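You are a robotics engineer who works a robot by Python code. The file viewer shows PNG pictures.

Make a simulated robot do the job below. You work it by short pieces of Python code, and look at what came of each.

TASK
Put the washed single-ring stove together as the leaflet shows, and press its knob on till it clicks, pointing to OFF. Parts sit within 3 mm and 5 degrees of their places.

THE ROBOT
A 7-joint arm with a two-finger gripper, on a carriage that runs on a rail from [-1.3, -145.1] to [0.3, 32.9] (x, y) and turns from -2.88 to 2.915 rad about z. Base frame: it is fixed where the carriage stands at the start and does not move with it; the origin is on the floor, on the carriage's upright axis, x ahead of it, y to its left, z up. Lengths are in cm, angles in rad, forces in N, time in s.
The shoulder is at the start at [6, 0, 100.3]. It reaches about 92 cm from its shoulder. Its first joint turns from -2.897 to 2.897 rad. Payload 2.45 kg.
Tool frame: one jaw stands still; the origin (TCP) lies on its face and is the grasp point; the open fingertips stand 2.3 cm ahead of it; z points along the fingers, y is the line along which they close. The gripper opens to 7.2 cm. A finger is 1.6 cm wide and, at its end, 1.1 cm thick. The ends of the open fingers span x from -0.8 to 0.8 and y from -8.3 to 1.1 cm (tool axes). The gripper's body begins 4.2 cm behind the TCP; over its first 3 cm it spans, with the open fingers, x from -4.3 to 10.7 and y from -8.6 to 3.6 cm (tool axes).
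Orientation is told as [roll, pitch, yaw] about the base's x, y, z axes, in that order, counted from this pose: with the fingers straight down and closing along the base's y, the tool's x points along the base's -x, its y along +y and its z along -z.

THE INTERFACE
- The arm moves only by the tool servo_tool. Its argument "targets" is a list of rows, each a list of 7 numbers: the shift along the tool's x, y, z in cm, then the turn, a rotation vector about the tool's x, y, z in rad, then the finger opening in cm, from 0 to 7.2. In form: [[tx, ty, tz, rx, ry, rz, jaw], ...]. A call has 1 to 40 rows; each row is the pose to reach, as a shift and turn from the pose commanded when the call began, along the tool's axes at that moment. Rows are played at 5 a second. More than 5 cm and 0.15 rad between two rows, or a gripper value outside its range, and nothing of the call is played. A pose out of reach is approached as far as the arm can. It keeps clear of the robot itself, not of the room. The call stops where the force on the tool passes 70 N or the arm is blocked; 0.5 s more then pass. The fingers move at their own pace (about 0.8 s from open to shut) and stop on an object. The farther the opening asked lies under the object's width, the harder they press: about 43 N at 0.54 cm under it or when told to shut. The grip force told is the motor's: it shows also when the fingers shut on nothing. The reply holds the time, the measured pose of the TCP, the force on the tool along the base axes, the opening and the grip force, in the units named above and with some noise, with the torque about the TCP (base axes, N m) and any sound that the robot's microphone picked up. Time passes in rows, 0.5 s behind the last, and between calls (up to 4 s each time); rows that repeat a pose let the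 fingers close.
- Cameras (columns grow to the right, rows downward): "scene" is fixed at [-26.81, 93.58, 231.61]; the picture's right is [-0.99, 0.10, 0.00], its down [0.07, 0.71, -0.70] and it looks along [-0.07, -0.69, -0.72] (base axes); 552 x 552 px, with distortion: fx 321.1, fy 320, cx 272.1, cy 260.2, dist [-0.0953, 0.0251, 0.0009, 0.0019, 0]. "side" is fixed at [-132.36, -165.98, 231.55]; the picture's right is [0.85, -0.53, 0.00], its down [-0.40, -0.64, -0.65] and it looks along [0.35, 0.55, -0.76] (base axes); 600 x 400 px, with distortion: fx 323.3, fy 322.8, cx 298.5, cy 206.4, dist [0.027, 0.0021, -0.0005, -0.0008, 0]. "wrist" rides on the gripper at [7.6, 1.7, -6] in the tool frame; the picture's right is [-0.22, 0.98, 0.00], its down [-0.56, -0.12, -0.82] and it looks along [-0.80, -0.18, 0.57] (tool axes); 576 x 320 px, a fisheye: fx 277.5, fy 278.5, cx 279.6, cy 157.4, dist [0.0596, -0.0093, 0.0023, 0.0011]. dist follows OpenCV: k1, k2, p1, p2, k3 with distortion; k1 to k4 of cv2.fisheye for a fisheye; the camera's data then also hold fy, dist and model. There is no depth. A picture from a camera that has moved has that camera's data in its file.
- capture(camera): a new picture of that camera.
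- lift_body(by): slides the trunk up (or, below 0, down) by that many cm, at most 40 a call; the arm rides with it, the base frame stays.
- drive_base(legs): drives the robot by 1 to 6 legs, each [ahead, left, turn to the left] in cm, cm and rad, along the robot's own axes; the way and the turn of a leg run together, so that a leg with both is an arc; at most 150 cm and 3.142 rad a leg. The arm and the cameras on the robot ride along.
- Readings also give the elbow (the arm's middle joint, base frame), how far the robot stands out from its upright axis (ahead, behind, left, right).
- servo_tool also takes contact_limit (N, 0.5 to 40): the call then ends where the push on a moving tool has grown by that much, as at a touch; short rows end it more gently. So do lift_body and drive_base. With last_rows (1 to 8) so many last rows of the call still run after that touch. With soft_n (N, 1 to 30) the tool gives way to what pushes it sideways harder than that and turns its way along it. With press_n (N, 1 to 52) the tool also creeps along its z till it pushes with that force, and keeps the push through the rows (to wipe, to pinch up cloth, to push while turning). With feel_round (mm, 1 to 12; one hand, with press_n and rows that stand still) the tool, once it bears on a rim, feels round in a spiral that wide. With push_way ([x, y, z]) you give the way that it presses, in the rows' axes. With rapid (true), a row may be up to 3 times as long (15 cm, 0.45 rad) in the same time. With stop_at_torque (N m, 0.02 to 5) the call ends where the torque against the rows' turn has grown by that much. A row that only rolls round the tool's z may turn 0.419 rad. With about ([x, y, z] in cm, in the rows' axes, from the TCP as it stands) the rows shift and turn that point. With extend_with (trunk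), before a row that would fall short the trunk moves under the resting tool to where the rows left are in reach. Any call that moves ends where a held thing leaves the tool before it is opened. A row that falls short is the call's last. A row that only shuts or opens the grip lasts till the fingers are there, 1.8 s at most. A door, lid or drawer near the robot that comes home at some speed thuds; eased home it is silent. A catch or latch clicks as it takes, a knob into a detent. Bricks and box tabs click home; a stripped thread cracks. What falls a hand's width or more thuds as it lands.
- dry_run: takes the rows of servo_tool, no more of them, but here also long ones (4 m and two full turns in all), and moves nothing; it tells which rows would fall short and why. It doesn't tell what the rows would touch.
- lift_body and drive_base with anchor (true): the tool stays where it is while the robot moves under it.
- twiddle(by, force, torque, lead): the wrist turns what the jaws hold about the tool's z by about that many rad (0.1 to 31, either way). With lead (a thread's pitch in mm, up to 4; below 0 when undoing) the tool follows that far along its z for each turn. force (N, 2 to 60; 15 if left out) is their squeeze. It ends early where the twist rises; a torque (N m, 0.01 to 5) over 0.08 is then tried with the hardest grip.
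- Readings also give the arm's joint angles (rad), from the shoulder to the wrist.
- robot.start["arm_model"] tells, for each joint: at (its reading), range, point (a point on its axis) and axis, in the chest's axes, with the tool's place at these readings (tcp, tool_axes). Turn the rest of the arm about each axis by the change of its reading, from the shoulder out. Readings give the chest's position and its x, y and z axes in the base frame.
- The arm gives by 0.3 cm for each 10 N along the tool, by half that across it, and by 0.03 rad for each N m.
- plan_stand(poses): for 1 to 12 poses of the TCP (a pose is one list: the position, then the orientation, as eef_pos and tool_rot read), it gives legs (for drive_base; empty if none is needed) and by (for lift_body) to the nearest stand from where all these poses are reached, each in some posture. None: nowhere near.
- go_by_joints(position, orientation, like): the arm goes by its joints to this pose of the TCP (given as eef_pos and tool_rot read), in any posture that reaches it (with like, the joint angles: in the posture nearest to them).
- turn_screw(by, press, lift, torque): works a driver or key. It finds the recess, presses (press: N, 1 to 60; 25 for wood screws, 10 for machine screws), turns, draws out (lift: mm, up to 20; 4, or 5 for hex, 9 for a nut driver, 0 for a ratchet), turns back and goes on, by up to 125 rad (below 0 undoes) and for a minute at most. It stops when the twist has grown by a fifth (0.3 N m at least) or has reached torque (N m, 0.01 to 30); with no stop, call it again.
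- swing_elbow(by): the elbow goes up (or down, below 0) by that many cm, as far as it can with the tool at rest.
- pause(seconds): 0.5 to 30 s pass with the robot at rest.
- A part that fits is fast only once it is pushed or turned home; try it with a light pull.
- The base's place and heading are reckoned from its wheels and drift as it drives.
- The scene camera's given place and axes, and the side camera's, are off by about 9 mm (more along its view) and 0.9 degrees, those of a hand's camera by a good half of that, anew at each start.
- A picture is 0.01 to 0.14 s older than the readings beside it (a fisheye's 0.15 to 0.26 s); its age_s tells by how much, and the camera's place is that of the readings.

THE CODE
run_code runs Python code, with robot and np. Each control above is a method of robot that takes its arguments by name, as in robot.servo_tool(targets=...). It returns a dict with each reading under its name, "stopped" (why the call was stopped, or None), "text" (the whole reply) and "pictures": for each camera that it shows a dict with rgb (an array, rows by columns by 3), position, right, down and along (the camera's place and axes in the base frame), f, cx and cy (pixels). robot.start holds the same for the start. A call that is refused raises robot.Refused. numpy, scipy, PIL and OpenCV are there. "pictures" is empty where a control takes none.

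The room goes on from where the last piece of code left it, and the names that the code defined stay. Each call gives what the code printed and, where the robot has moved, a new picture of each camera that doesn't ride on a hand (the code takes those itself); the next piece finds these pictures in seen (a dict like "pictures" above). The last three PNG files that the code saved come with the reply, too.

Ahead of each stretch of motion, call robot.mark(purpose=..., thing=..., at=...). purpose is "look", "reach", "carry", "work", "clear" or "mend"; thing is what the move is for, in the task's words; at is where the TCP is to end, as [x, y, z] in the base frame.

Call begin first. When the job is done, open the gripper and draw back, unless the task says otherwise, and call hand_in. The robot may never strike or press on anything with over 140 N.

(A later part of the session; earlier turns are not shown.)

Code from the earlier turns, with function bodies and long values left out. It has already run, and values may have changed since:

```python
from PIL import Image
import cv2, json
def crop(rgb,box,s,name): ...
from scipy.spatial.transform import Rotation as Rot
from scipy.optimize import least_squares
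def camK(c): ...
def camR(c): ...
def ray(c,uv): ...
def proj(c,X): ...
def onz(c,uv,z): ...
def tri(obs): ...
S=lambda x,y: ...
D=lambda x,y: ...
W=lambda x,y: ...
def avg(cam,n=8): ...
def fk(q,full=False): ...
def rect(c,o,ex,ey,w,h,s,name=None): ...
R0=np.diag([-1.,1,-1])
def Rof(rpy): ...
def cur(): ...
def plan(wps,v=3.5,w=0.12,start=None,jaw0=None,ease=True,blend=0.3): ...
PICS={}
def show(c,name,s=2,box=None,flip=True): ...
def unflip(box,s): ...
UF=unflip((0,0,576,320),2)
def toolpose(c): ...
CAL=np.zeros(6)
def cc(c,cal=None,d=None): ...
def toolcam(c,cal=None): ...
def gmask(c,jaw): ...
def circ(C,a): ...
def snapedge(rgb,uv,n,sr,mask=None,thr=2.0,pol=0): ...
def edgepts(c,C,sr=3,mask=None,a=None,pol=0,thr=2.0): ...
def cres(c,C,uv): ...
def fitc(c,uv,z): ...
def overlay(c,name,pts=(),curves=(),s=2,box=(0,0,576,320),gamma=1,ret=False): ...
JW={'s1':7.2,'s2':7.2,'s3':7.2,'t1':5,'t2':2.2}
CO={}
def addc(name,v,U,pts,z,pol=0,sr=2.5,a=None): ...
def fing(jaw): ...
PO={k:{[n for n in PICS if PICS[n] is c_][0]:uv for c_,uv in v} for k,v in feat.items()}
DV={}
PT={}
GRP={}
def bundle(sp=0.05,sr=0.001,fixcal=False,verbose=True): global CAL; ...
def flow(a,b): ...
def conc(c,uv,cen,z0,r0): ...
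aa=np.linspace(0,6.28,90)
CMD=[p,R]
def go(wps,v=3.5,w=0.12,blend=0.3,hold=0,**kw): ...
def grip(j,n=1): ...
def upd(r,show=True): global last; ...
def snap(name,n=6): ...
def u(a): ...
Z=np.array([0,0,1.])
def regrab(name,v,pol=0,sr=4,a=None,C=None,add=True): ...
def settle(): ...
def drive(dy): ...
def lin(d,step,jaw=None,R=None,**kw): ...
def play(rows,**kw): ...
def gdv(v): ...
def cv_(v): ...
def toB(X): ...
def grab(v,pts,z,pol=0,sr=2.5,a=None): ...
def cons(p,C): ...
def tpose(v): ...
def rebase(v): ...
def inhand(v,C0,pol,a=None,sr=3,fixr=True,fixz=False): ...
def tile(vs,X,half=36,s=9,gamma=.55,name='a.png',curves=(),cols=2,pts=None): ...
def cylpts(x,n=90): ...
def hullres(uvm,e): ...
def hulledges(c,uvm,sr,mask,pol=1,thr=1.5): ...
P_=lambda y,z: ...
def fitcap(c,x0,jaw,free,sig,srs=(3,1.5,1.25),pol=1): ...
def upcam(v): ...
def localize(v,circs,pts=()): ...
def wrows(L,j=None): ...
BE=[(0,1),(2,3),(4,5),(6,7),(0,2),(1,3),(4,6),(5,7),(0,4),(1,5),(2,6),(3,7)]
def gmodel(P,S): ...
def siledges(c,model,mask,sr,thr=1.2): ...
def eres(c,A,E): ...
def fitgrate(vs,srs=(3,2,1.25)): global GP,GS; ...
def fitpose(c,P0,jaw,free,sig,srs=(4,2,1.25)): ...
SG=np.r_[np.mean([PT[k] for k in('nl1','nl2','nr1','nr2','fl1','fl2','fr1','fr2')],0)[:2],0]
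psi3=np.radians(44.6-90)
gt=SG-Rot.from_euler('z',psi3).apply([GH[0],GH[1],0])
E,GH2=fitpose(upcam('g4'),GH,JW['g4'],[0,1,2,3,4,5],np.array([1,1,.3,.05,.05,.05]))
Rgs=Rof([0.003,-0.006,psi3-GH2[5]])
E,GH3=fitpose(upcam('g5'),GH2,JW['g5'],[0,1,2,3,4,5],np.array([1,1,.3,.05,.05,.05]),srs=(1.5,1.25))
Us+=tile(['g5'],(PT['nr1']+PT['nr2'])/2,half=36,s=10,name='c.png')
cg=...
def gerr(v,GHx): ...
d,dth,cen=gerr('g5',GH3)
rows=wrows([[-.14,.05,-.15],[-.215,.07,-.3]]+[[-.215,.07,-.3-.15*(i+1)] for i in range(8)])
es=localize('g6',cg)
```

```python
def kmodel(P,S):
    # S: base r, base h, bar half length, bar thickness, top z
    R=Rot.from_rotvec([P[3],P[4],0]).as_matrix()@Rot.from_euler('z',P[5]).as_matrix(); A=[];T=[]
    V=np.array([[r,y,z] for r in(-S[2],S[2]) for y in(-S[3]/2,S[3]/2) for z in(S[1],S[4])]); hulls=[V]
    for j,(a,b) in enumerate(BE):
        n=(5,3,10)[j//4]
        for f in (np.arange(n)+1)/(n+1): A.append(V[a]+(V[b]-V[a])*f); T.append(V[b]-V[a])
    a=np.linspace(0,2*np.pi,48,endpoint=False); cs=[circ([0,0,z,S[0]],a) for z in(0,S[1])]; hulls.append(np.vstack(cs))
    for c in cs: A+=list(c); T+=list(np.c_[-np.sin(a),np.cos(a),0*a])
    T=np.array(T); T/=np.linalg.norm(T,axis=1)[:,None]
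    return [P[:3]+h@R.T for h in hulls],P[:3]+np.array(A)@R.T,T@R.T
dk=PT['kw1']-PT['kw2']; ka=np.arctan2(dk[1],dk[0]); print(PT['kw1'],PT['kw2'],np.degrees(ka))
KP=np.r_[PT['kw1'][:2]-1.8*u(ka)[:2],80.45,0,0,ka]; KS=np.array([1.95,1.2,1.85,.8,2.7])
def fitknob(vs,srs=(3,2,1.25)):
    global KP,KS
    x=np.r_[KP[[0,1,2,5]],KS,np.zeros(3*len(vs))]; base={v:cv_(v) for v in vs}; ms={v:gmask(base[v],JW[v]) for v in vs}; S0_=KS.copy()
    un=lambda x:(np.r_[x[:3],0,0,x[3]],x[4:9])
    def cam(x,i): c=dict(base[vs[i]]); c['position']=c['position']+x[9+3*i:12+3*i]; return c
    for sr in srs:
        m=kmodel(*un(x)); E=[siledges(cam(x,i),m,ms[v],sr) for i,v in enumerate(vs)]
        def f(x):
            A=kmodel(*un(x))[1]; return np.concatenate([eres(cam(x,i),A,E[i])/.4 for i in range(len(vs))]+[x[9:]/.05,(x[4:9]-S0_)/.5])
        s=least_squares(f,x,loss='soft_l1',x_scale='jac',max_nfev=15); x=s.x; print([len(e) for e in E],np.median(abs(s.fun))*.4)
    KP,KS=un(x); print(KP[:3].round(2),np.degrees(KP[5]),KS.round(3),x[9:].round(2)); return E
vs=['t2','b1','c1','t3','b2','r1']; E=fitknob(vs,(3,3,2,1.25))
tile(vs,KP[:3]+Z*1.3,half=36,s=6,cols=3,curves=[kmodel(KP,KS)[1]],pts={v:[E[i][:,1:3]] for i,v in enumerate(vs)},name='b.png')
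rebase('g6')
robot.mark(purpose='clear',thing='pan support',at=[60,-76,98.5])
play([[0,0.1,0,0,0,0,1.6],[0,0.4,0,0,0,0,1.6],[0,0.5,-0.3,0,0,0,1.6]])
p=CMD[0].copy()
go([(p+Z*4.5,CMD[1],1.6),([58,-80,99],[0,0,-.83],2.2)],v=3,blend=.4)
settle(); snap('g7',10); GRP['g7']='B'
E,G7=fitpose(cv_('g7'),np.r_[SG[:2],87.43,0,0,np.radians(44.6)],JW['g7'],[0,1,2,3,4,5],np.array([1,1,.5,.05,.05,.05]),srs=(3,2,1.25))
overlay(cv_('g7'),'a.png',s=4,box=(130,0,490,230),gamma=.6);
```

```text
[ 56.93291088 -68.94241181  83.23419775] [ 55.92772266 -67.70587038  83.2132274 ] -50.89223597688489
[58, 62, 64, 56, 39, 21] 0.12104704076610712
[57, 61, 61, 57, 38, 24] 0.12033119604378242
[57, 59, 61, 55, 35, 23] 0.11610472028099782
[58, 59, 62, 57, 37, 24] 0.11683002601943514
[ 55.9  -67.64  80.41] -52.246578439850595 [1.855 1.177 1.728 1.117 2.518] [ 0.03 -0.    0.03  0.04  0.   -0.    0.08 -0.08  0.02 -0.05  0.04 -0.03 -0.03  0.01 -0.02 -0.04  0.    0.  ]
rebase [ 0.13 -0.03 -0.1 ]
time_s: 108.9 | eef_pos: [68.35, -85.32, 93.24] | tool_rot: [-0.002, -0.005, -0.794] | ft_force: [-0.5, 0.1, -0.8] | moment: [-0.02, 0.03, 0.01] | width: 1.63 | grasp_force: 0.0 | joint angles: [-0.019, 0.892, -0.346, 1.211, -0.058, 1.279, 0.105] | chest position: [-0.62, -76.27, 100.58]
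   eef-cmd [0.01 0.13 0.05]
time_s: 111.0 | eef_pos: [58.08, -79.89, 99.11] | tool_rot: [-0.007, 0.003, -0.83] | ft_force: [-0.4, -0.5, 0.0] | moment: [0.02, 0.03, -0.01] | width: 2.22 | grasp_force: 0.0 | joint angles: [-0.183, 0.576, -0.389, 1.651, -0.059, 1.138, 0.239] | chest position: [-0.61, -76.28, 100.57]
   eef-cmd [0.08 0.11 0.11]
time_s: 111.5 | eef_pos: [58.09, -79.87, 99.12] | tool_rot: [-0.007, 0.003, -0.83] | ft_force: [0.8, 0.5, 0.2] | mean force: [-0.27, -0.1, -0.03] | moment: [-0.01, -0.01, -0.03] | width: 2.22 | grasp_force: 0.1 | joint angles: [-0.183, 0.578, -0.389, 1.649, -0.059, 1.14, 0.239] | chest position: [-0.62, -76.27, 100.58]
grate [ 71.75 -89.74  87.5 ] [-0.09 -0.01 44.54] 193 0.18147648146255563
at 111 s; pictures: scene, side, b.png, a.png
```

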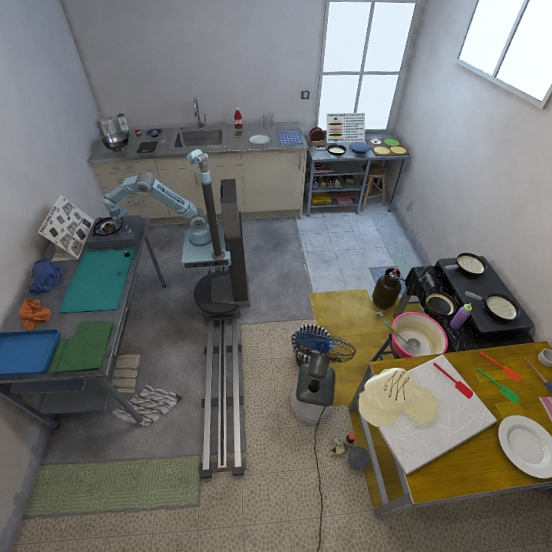

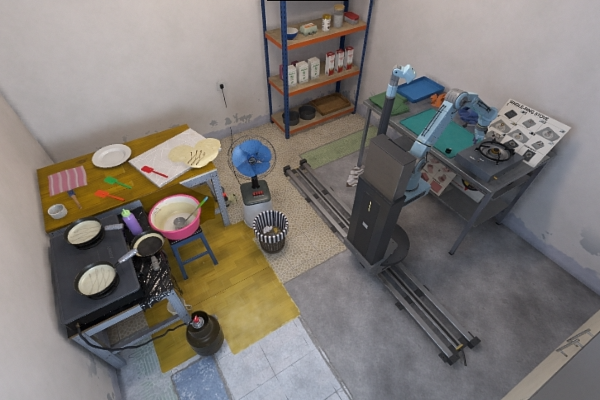

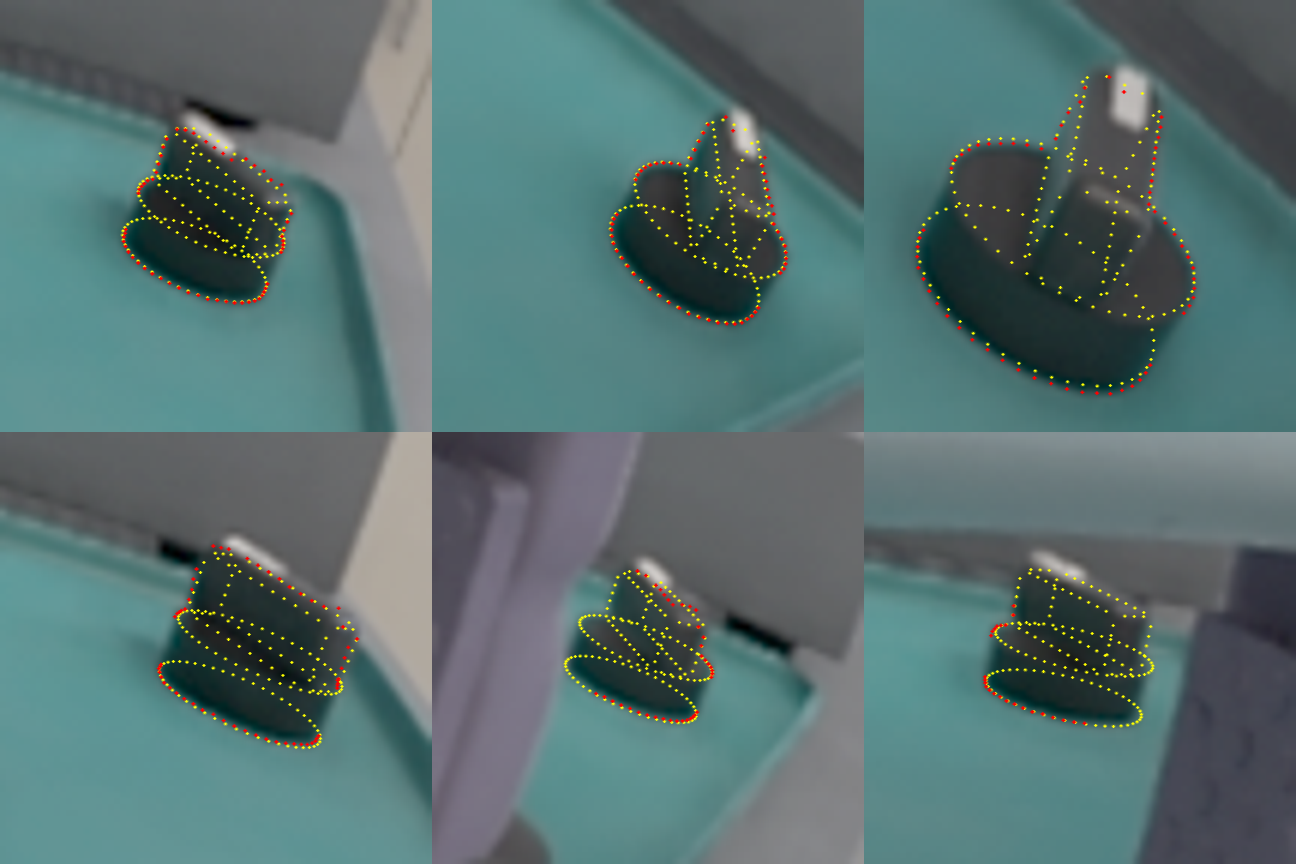

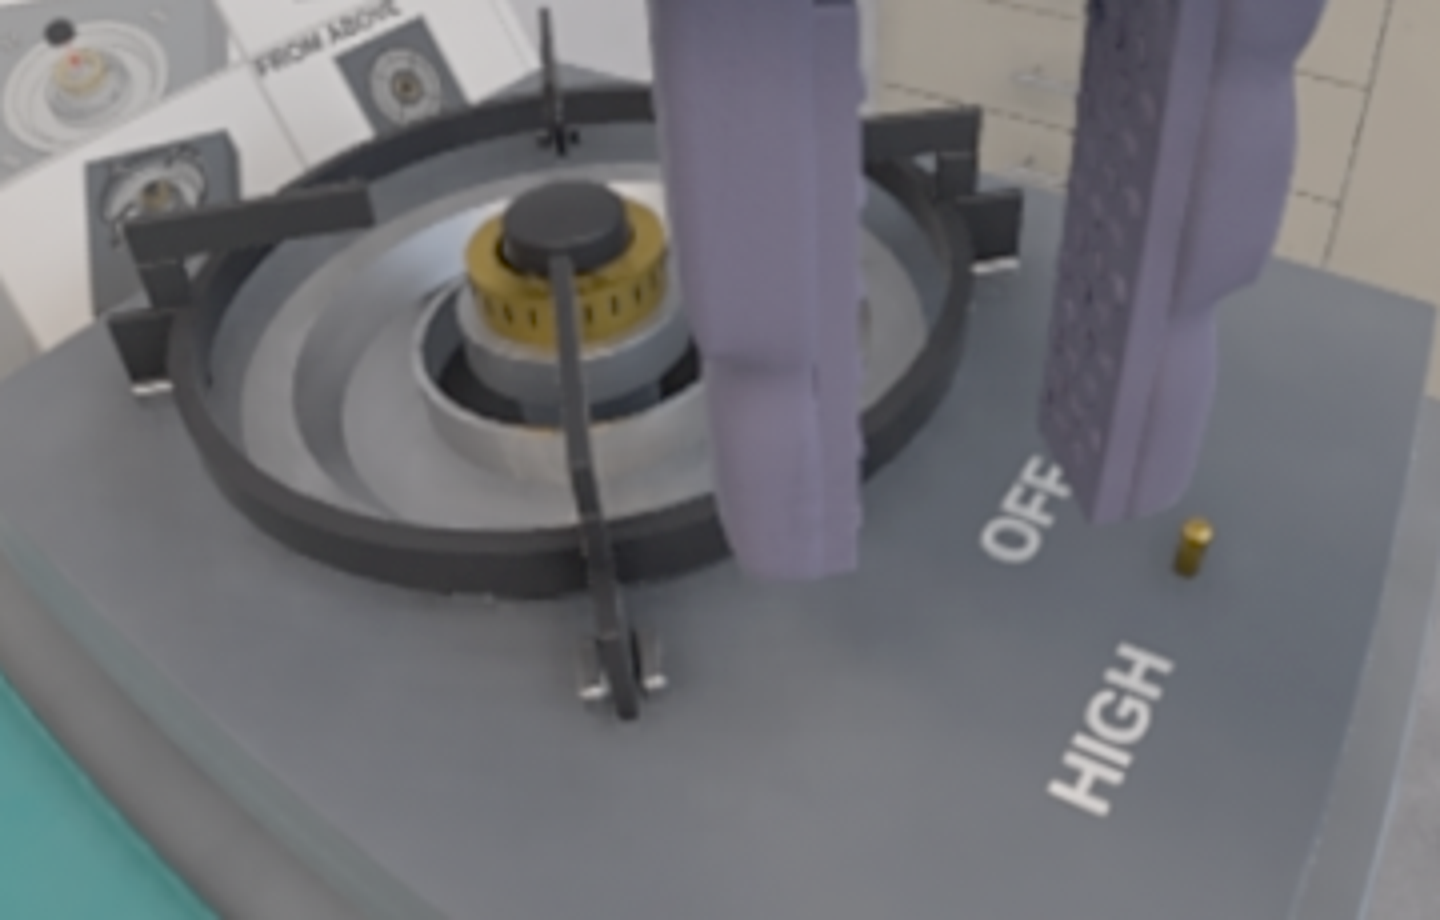

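```python
rebase('g7'); psi=np.radians(-51.5); n=u(psi+np.pi/2); kc=np.r_[KP[:2],0]
robot.mark(purpose='reach',thing='knob',at=list(kc+.6*n+Z*84.05))
go([(kc+1.1*n+Z*95,[0,0,psi],2.4),(kc+1.1*n+Z*87.2,[0,0,psi],2.4)],v=3.2,blend=.5)
settle(); snap('k1',10); GRP['k1']='B'
def fitk(c,P0,jaw,free,sig,srs=(4,2,1.25),base_only=False):
    P=np.array(P0,float); m=gmask(c,jaw)
    for sr in srs:
        E=siledges(c,kmodel(P,KS),m,sr)
        if base_only: E=E[E[:,0]>=72]
        def f(y):
            Q=P.copy(); Q[free]=y; return np.r_[eres(c,kmodel(Q,KS)[1],E)/.4,(y-np.array(P0)[free])/sig]
        s=least_squares(f,P[free],loss='soft_l1',x_scale='jac',max_nfev=15); P[free]=s.x
    print('knob',P[:3].round(3),np.degrees(P[3:]).round(2),len(E),np.median(abs(s.fun))*.4); return E,P
E,K1=fitk(cv_('k1'),KP,JW['k1'],[0,1,2,5],np.array([1,1,.1,.1]))
show(PICS['k1'],'b.png'); Us=tile(['k1'],KP[:3]+Z*1.3,half=60,s=8,cols=1,curves=[kmodel(KP,KS)[1]],pts={'k1':[E[:,1:3]]})
```

```text
rebase [0.14 0.08 0.02]
time_s: 113.6 | eef_pos: [56.51, -67.09, 87.31] | tool_rot: [-0.008, 0.001, -0.897] | ft_force: [-0.1, 0.9, -1.1] | moment: [-0.01, 0.0, -0.01] | width: 2.22 | grasp_force: 0.2 | joint angles: [-0.394, 0.733, -0.333, 1.782, 0.138, 0.803, 0.569] | chest position: [-0.62, -76.27, 100.58]
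   eef-cmd [-0.25 -0.14  0.11]
time_s: 114.1 | eef_pos: [56.51, -67.1, 87.34] | tool_rot: [-0.008, 0.001, -0.897] | ft_force: [0.6, 0.2, 0.4] | mean force: [0.34, -0.05, -0.14] | moment: [0.01, 0.02, 0.01] | width: 2.22 | grasp_force: 0.0 | joint angles: [-0.394, 0.733, -0.333, 1.782, 0.138, 0.805, 0.569] | chest position: [-0.62, -76.27, 100.57]
knob [ 55.821 -67.58   80.609] [  0.     0.   -51.65] 48 0.05607942209979347
at 114 s; pictures: scene, side, b.png, a.png
```

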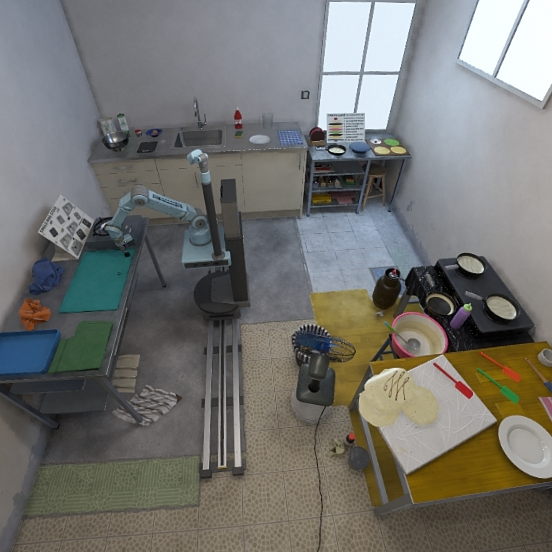

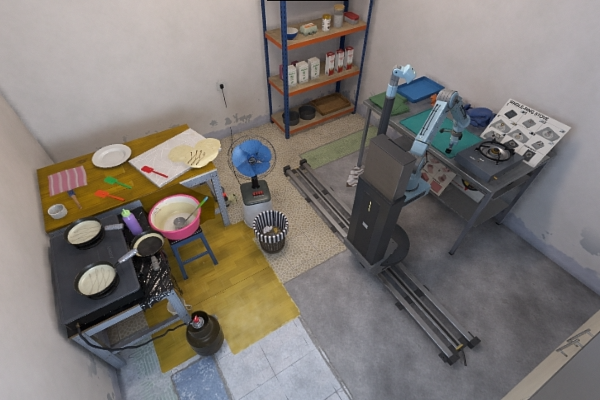

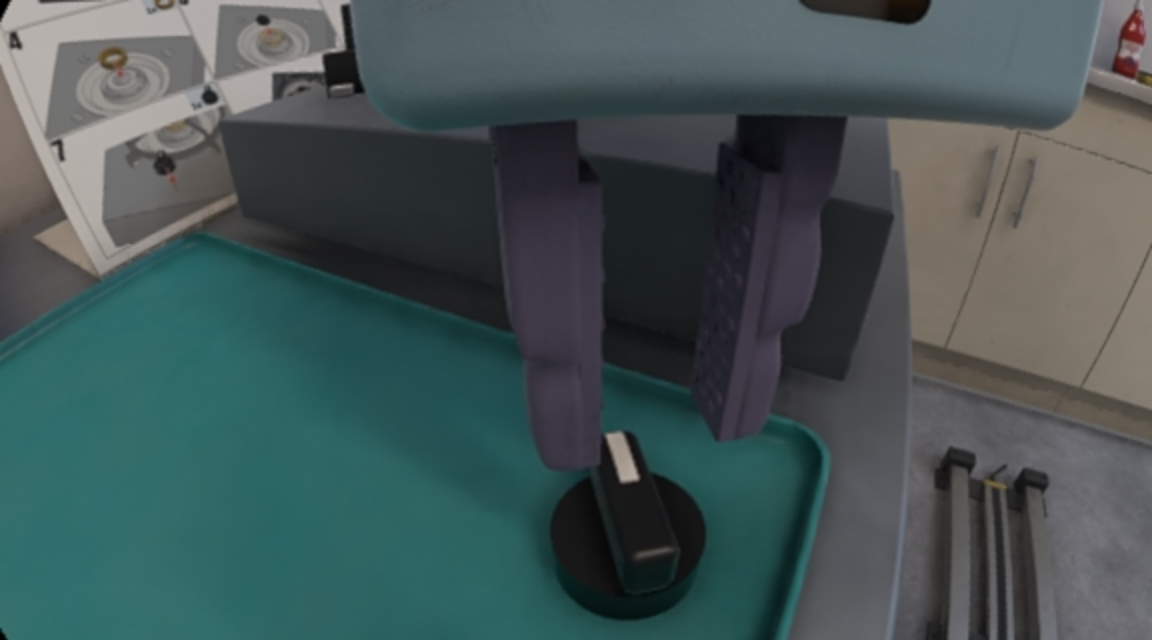

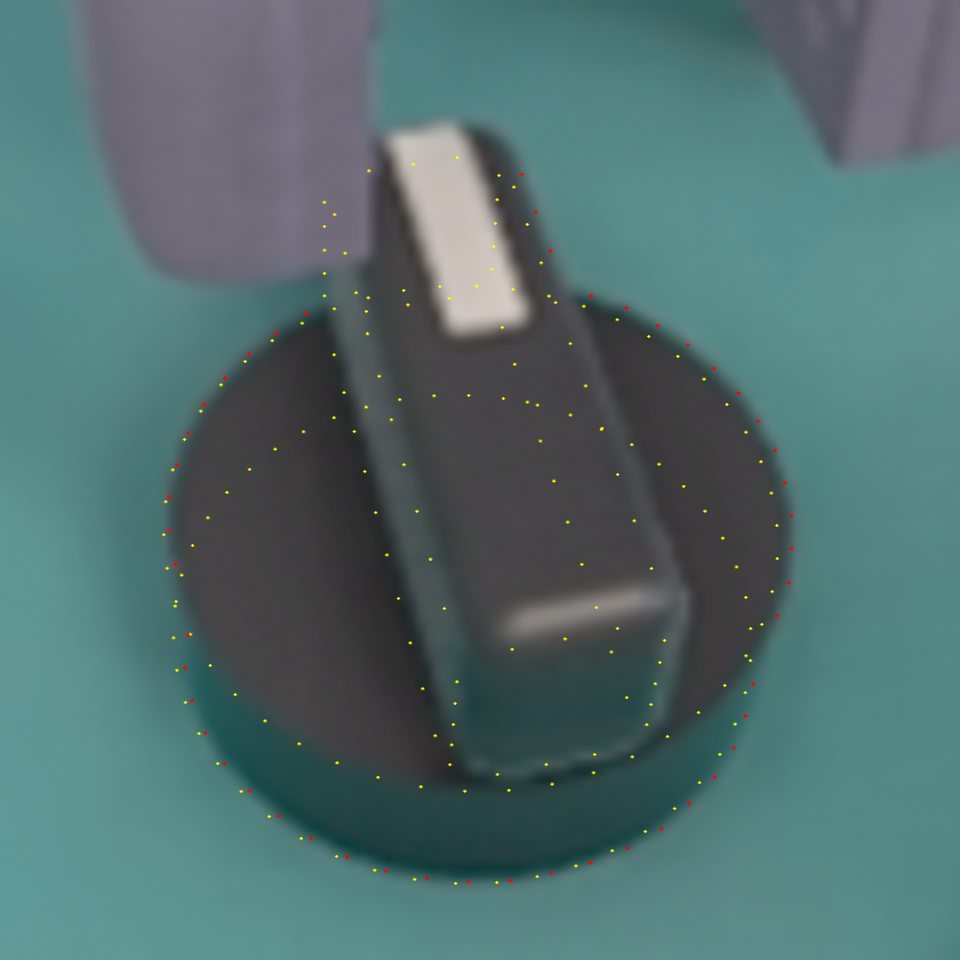

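```python
E=fitknob(['k1','t2','b1','c1','t3','b2','r1'],(2,1.25))
E,K1=fitk(cv_('k1'),KP,JW['k1'],[0,1,2,5],np.array([1,1,.04,.1]))
rebase('k1'); kc=np.r_[K1[:2],0]; Rk=Rof([.005,0,psi]); zg=K1[2]+KS[1]+2.3+.12; print(zg)
go([(kc+1.0*n+Z*85.3,Rk,2.2),(kc+.68*n+Z*zg,Rk,2.2)],v=.9)
settle(); snap('k2',10); GRP['k2']='B'
E,KH=fitk(upcam('k2'),[0,-.68,K1[2]-zg,0,0,0],JW['k2'],[0,1,2],np.array([1,1,.1]),base_only=True); assert abs(KH[0])<.4 and abs(KH[1]+.65)<.3 and len(E)>12
play([[0,0,0,0,0,0,1.4],[0,0,0,0,0,0,0],[0,0,0,0,0,0,0]])
snap('k3',10); GRP['k3']='B'
E,KH=fitk(upcam('k3'),[KH[0],-.56,KH[2],0,0,0],JW['k3'],[0,1,2],np.array([1,1,.05]),base_only=True)
overlay(upcam('k3'),'a.png',[E[:,1:3]],curves=[kmodel(KH,KS)[1]],s=7,box=(190,20,340,160),gamma=.55); print(tpose('k2')[0],tpose('k3')[0])
```

```text
[50, 58, 59, 61, 56, 37, 25] 0.11531914218920335
[49, 57, 61, 63, 57, 37, 25] 0.11161097490988506
[ 55.89 -67.61  80.43] -52.10779647276905 [1.858 1.179 1.725 1.113 2.515] [ 0.06 -0.01 -0.15  0.01  0.    0.04  0.03  0.    0.    0.07 -0.05  0.04 -0.08  0.04 -0.02 -0.05  0.01 -0.01 -0.05 -0.    0.01]
knob [ 55.827 -67.597  80.581] [  0.     0.   -51.95] 48 0.056320403248955056
rebase [-0.21 -0.22  0.11]
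84.18007811739324
time_s: 115.7 | eef_pos: [56.44, -66.93, 84.12] | tool_rot: [0.0, 0.006, -0.895] | ft_force: [-0.3, 0.2, -0.1] | moment: [-0.03, -0.03, 0.0] | width: 2.22 | grasp_force: 0.0 | joint angles: [-0.374, 0.785, -0.3, 1.794, 0.19, 0.724, 0.565] | chest position: [-0.62, -76.27, 100.58]
   eef-cmd [ 0.08  0.24 -0.06]
time_s: 116.2 | eef_pos: [56.43, -66.92, 84.13] | tool_rot: [0.0, 0.006, -0.895] | ft_force: [0.2, 0.2, -0.7] | mean force: [-0.23, 0.05, -0.01] | moment: [-0.02, -0.01, -0.01] | width: 2.22 | grasp_force: 0.0 | joint angles: [-0.374, 0.784, -0.3, 1.794, 0.19, 0.724, 0.565] | chest position: [-0.62, -76.27, 100.57]
knob [ 0.154 -0.856 -3.721] [0. 0. 0.] 21 0.10711291408400476
time_s: 117.6 | eef_pos: [56.43, -66.93, 84.14] | tool_rot: [-0.002, 0.006, -0.895] | ft_force: [0.6, -0.4, -0.3] | mean force: [-0.21, 0.09, 0.1] | moment: [-0.01, 0.01, -0.03] | width: 1.08 | grasp_force: 42.6 | joint angles: [-0.374, 0.784, -0.3, 1.794, 0.19, 0.726, 0.565] | chest position: [-0.62, -76.27, 100.57]
   eef-cmd [ 0.07  0.24 -0.04]
knob [ 0.156 -0.516 -3.739] [0. 0. 0.] 23 0.1166350876605113
[ 56.46010001 -66.96343537  84.15241823] [ 56.44955944 -66.96739494  84.15959094]
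at 118 s; pictures: scene, side, a.png
```

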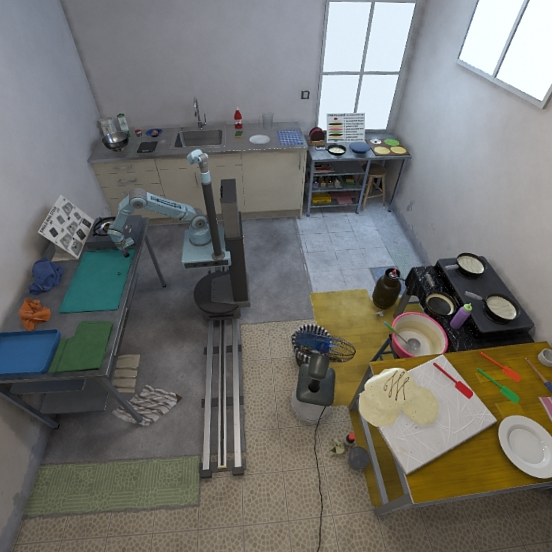

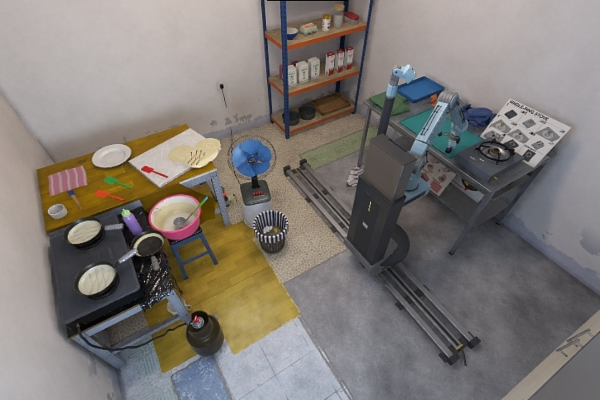

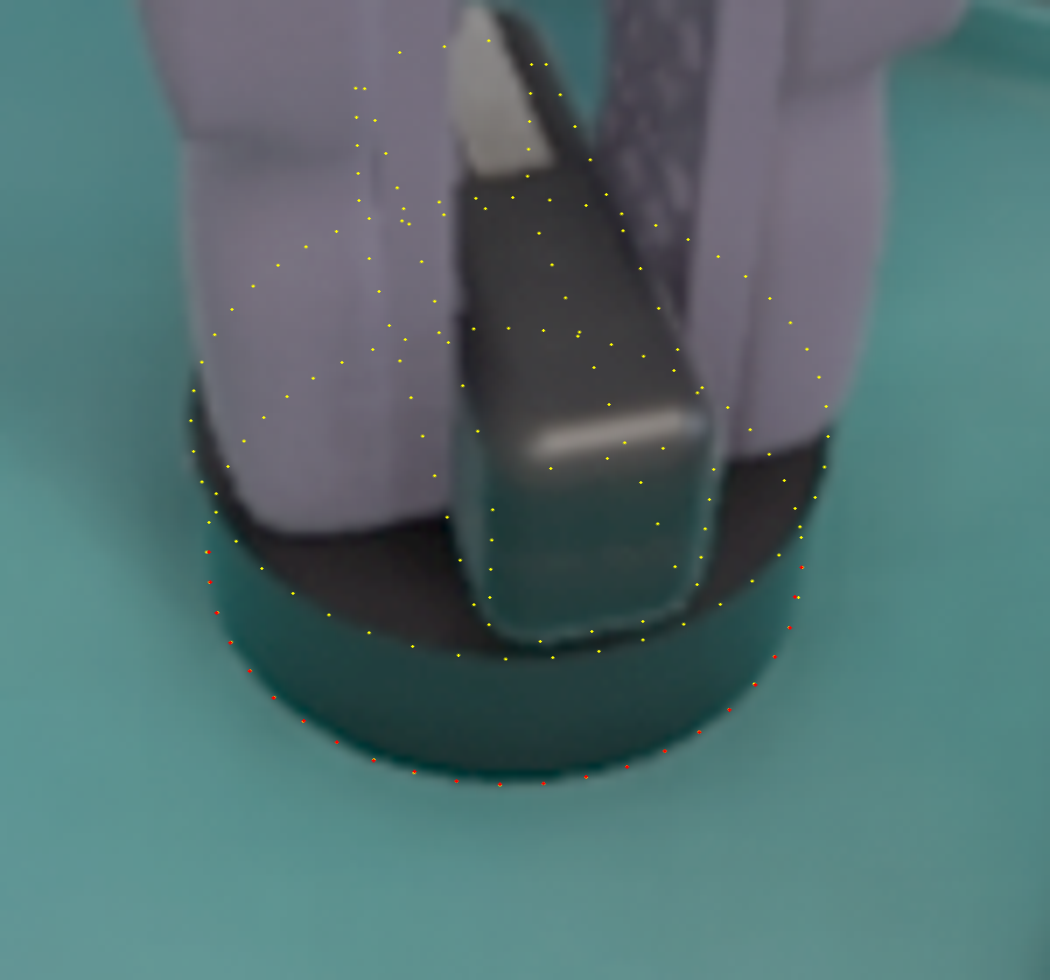

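```python
rebase('k3'); SP=PT['spt'].copy(); print(SP,PT['spb']); d_=CO['well']['C'][:2]-SP[:2]; ya=np.arctan2(d_[1],d_[0]); print(np.degrees(ya))
Rk2=Rof([0,0,ya]); kt=np.r_[SP[:2],0]+[-.12,.54,0]
robot.mark(purpose='carry',thing='knob',at=list(kt+Z*92.5))
p=CMD[0].copy()
go([(p+Z*10.5,[0,0,psi+.12],0),(kt+[0,3.4,93.5],Rk2,0)],v=3.0,blend=.5)
settle(); snap('k4',12); GRP['k4']='B'
E,KH2=fitk(upcam('k4'),KH,JW['k4'],[0,1,2],np.array([1,1,.1]),base_only=True,srs=(2,1.25))
overlay(cv_('k4'),'b.png',curves=[circ(CO['trayS']['C'],aa),np.array([PT[k] for k in('nl1','nl2','nr1','nr2','cFR','cNR','cFL','spt','spb')])],gamma=.7)
BK=(160,10,340,130); overlay(cv_('k4'),'a.png',[E[:,1:3]],s=7,box=BK,gamma=.6);
```

```text
rebase [ 0.09  0.21 -0.02]
[ 55.54694541 -89.69647542  88.65047326] [ 55.54384511 -89.70338575  87.47775923]
-0.4024193994126485
time_s: 120.5 | eef_pos: [55.4, -85.79, 93.38] | tool_rot: [-0.001, 0.007, -0.007] | ft_force: [0.0, -0.6, 0.7] | moment: [-0.01, 0.01, 0.03] | width: 1.08 | grasp_force: 42.8 | joint angles: [0.119, 0.592, -0.12, 1.782, -0.147, 0.909, -0.504] | chest position: [-0.62, -76.26, 100.58]
   eef-cmd [-0.03 -0.03 -0.12]
time_s: 121.0 | eef_pos: [55.4, -85.8, 93.38] | tool_rot: [-0.001, 0.007, -0.009] | ft_force: [-0.4, 0.5, -0.9] | mean force: [0.13, -0.04, -0.02] | moment: [-0.01, -0.01, -0.01] | width: 1.08 | grasp_force: 42.9 | joint angles: [0.119, 0.592, -0.12, 1.782, -0.147, 0.911, -0.503] | chest position: [-0.62, -76.27, 100.57]
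knob [ 0.216 -0.518 -3.823] [0. 0. 0.] 23 0.21036474622365686
at 121 s; pictures: scene, side, b.png, a.png
```

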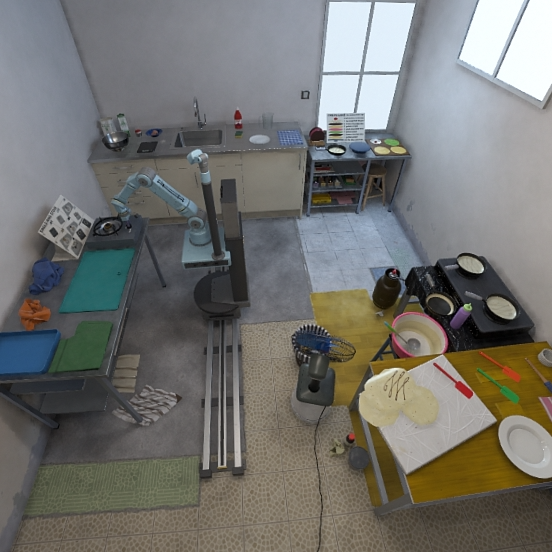

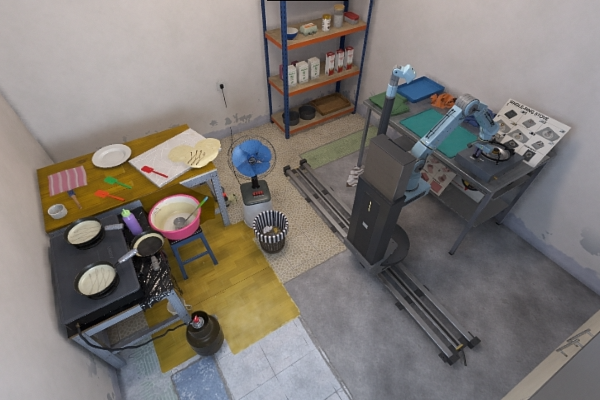

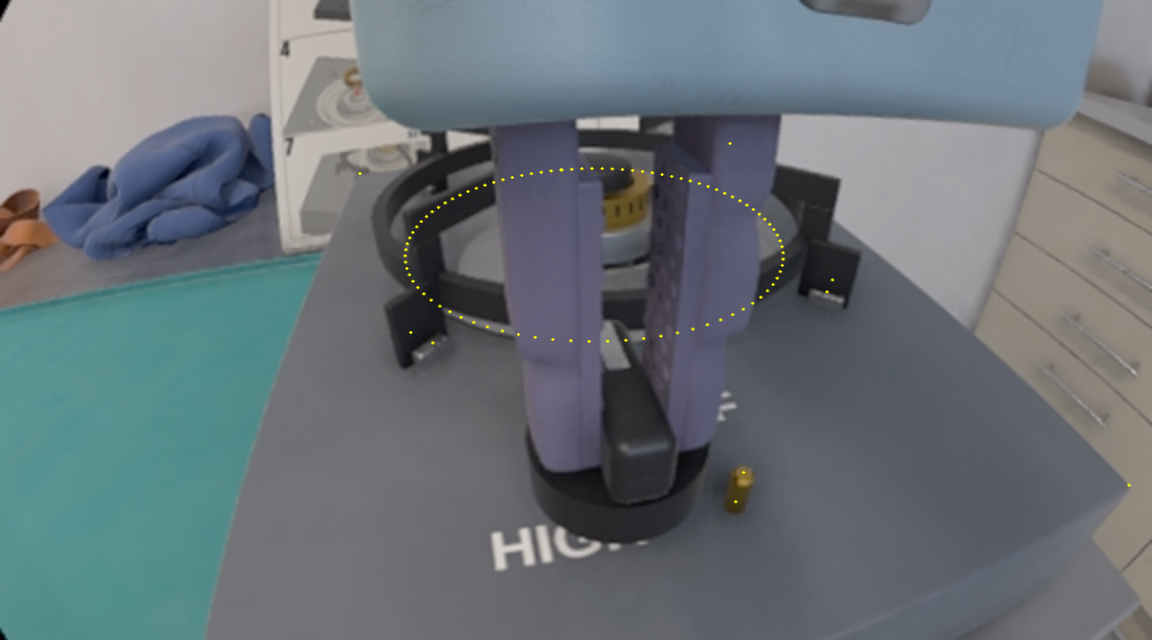

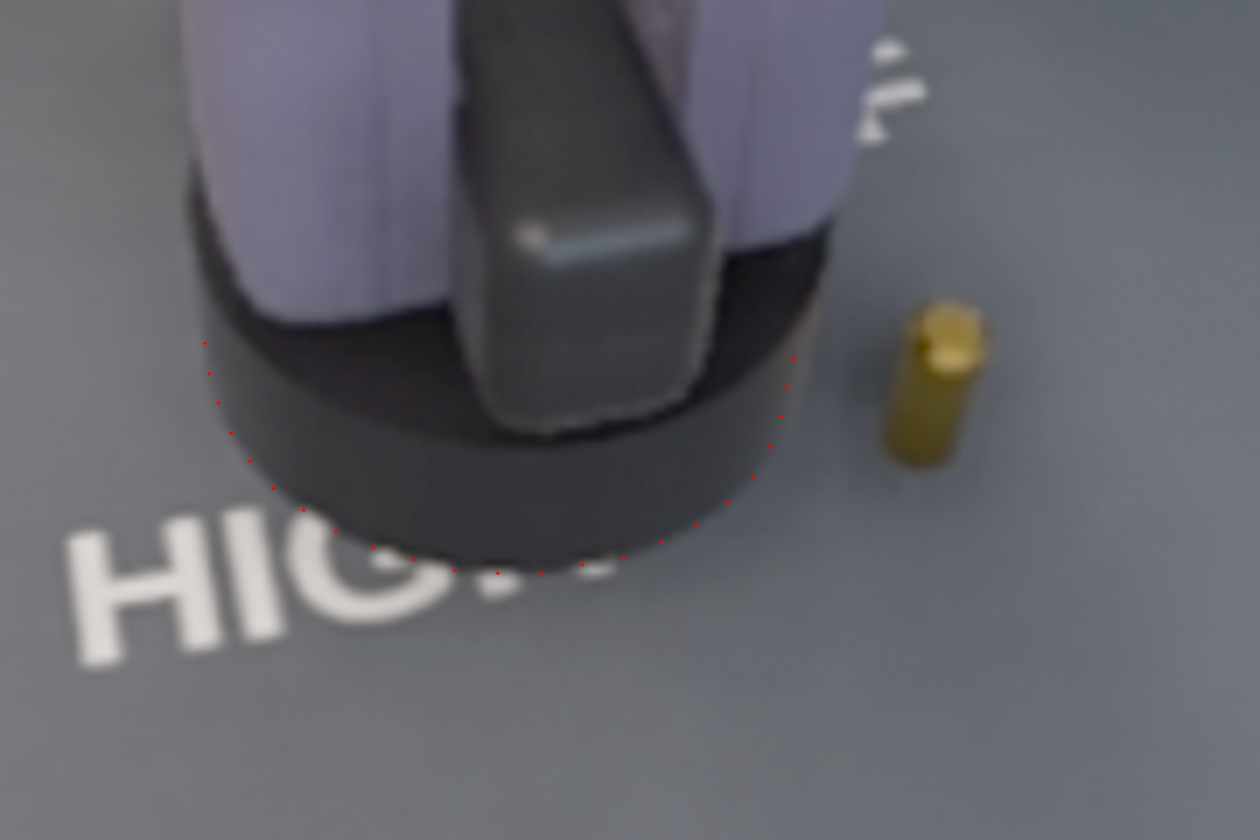

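```python
Uk=unflip(BK,7); Uq=unflip((0,0,110,65),12)
PO['spt']['k4']=Uk(949,334); PO['spb']['k4']=Uk(920,438); PO['spt']['g5']=Uq(1038,480); PO['spb']['g5']=Uq(886,625); PO['cNR']['k4']=UF(1128,486); PO['nl2']['k4']=UF(431,346); PO['nr2']['k4']=UF(828,294)
regrab('colS','g5',1,2,a=cg[0][2]); regrab('trayS','g5',-1,2,a=cg[1][2])
import io,contextlib
with contextlib.redirect_stdout(io.StringIO()): bundle(sp=.1,sr=.002,verbose=False)
print(CAL,PT['spt'],PT['spb'],CO['well']['C'],DV['k4']-gdv('k4'))
c=cv_('k4'); zt=CO['well']['C'][2]; print(onz(c,Uk(949,334),PT['spt'][2]),onz(c,Uk(920,438),zt))
SP=PT['spt'].copy(); offk=np.array([-.16,-.53,3.74]); p,R=tpose('k4'); dl=SP-(p+R@offk); print(dl)
rebase('k4'); q=CMD[0]+dl
go([(q+Z*.75+[0,.6,0],CMD[1],0),(q+Z*.3,CMD[1],0)],v=1.0,blend=.5)
settle(); snap('k5',12); GRP['k5']='B'
def planeshift(va,vb,x0,y0,w,h,z):
    ims=[cv2.cvtColor(rect(cv_(v),[x0+h,y0+w,z],[0,-1,0],[-1,0,0],w,h,40),cv2.COLOR_RGB2GRAY).astype(np.float32) for v in(va,vb)]
    Wm=np.eye(2,3,dtype=np.float32); cc_,Wm=cv2.findTransformECC(ims[0],ims[1],Wm,cv2.MOTION_TRANSLATION,(3,100,1e-6),None,9)
    print('ecc',cc_); return np.array([-Wm[1,2]/40,-Wm[0,2]/40,0]),ims
Hc=onz(c,[Uk(66,538),Uk(83,668)],zt); print(Hc)
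HB=(Hc[1,0]-.3,Hc[0,1]-1.25,1.7,Hc[0,0]-Hc[1,0]+.55,zt)
sh,ims=planeshift('k4','k5',*HB); p,R=tpose('k5'); print('shift',sh,'err',SP+sh-(p+R@offk))
Image.fromarray(np.hstack(ims).astype(np.uint8)).resize((816,480)).save('b.png'); show(PICS['k5'],'a.png')
```

```text
colS g5 [ 71.65 -89.71  87.81   4.16] 42 0.1
trayS g5 [ 71.66 -89.72  87.66   8.98] 54 0.09
[-0.12544261 -0.01231492  0.34570719 -0.00229393 -0.01280694 -0.0038934 ] [ 55.52642513 -89.69205215  88.65280929] [ 55.52339234 -89.69804567  87.46695589] [ 71.75148206 -89.80902048  87.41126195   7.98808264] [ 0.0556654  -0.03413641  0.03995263  0.00023767 -0.00037617 -0.00088477]
[[ 55.52903667 -89.69710413  88.65280929]] [[ 55.55491359 -89.72056803  87.41126195]]
[-0.08359302 -3.19457497 -1.00680827]
rebase [ 0.06 -0.21 -0.1 ]
time_s: 122.6 | eef_pos: [55.26, -88.92, 92.79] | tool_rot: [-0.001, 0.007, -0.009] | ft_force: [-0.7, 1.0, 0.5] | moment: [-0.01, -0.02, -0.03] | width: 1.08 | grasp_force: 43.0 | joint angles: [0.18, 0.613, -0.117, 1.766, -0.143, 0.902, -0.56] | chest position: [-0.62, -76.28, 100.57]
   eef-cmd [-0.14  0.24  0.1 ]
time_s: 123.1 | eef_pos: [55.27, -88.9, 92.79] | tool_rot: [-0.001, 0.007, -0.009] | ft_force: [-0.4, 0.1, -0.5] | mean force: [-0.06, -0.1, -0.2] | moment: [-0.02, -0.01, -0.02] | width: 1.08 | grasp_force: 43.6 | joint angles: [0.18, 0.613, -0.119, 1.766, -0.143, 0.902, -0.559] | chest position: [-0.62, -76.27, 100.57]
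[[ 56.15611614 -83.49592743  87.41126195]
 [ 55.07693255 -83.49590669  87.41126195]]
ecc 0.9979634986612745
shift [-0.01877056  0.01857663  0.        ] err [ 0.06220303 -0.12794909 -0.32059801]
at 123 s; pictures: scene, side, b.png, a.png
```

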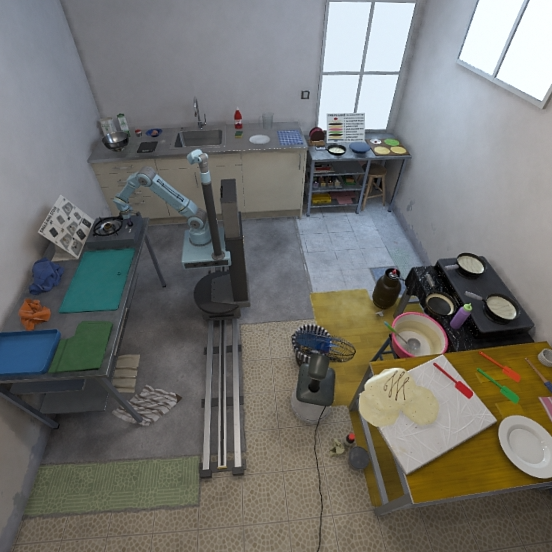

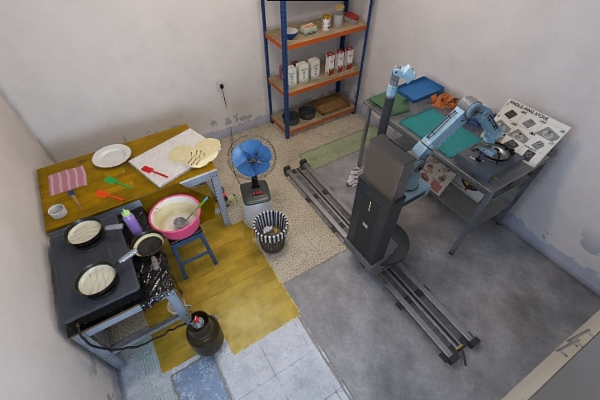

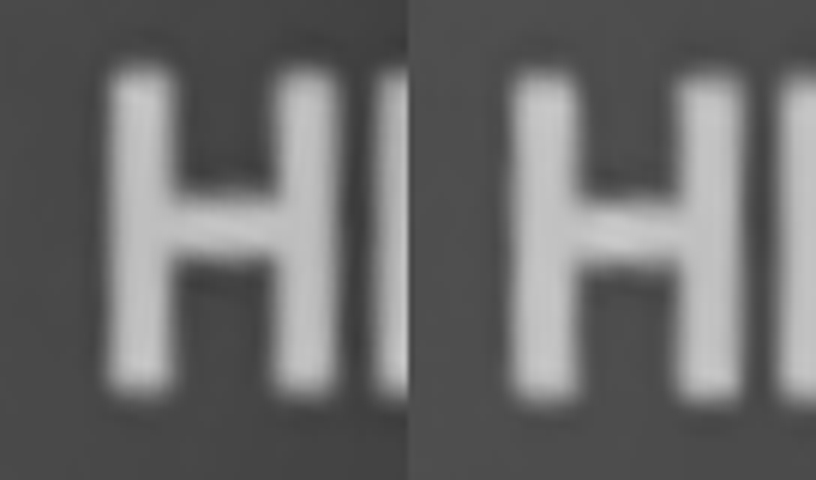

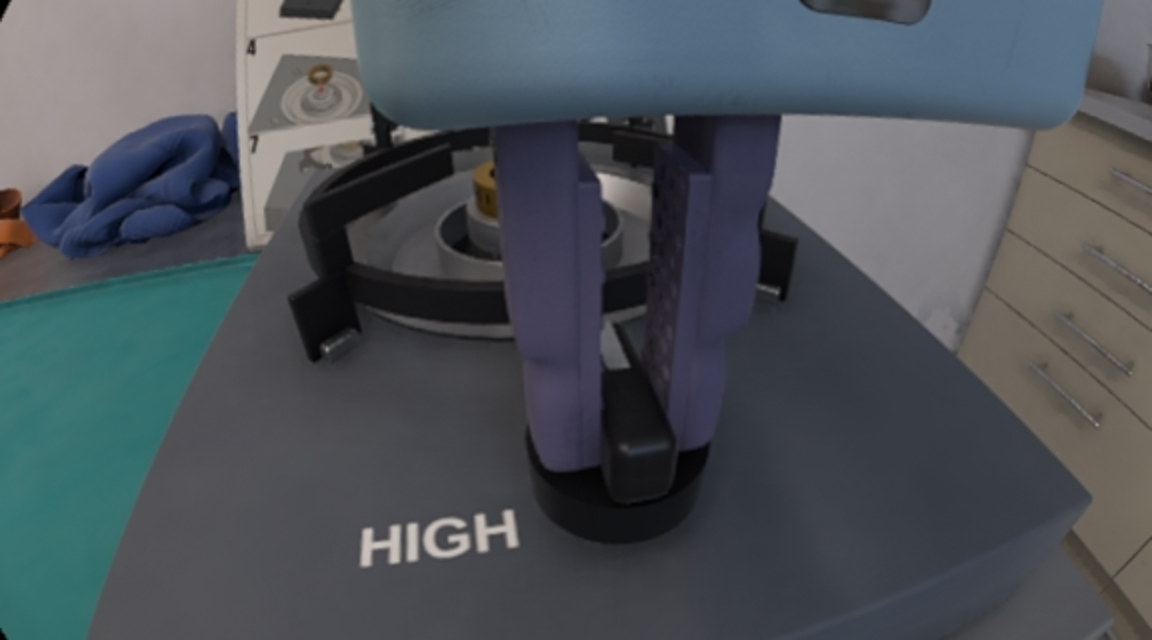

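```python
robot.mark(purpose='work',thing='knob',at=[55.4,-89.15,91.3])
play(wrows([[.06,-.11,-.05]]+[[.06,-.11,-.05-.12*(i+1)] for i in range(12)]),contact_limit=5)
def kchk(v):
    snap(v,10); GRP[v]='B'; sh,ims=planeshift('k4',v,*HB); p,R=tpose(v); print('tcp',p.round(2),'shift',sh.round(3),'err',(SP+sh-(p+R@offk)).round(3)); show(PICS[v],'a.png')
kchk('k6')
```

```text
time_s: 124.6 | eef_pos: [55.33, -89.04, 92.47] | tool_rot: [-0.001, 0.007, -0.009] | ft_force: [-0.2, -0.3, 0.8] | moment: [0.03, -0.01, 0.0] | width: 1.08 | grasp_force: 42.9 | joint angles: [0.182, 0.618, -0.117, 1.763, -0.143, 0.902, -0.56] | chest position: [-0.62, -76.28, 100.57] | stopped in row 5: the force on the tool changed by as much as was asked; the commanded pose now lies on the row's line, as far along as the tool got
   eef-cmd [-0.13  0.23  0.  ]
ecc 0.9970015410673295
tcp [ 55.38 -89.15  92.47] shift [-0.104 -0.04   0.   ] err [-0.087 -0.044 -0.081]
at 125 s; pictures: scene, side, a.png
```

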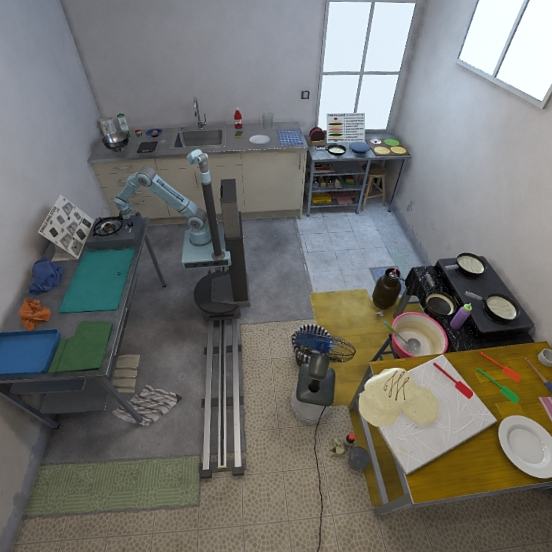

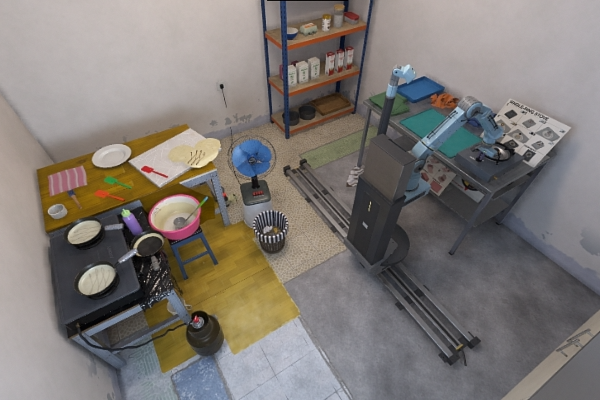

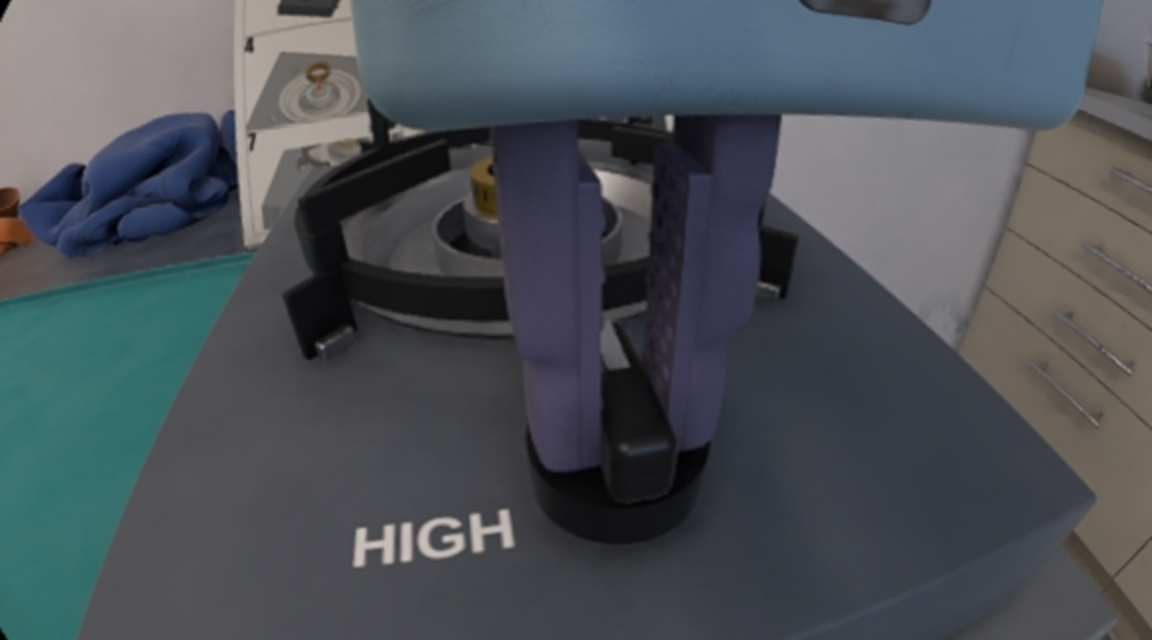

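```python
play(wrows([[-.12,-.03,.04]]+[[-.12,-.03,-.11*(i+1)] for i in range(11)]),contact_limit=7)
kchk('k7')
```

```text
time_s: 127.8 | eef_pos: [55.19, -89.08, 91.46] | tool_rot: [-0.002, 0.007, -0.009] | ft_force: [0.8, -0.4, 0.0] | moment: [-0.04, -0.04, -0.02] | width: 1.08 | grasp_force: 42.9 | joint angles: [0.185, 0.634, -0.115, 1.777, -0.131, 0.866, -0.553] | chest position: [-0.62, -76.27, 100.57] | heard: snap | stopped in row 12: the force on the tool changed by as much as was asked; the commanded pose now lies on the row's line, as far along as the tool got
   eef-cmd [-0.15  0.22 -0.01]
ecc 0.991894230815842
tcp [ 55.23 -89.15  91.42] shift [-0.058  0.033  0.   ] err [0.115 0.03  0.971]
at 128 s; pictures: scene, side, a.png
```

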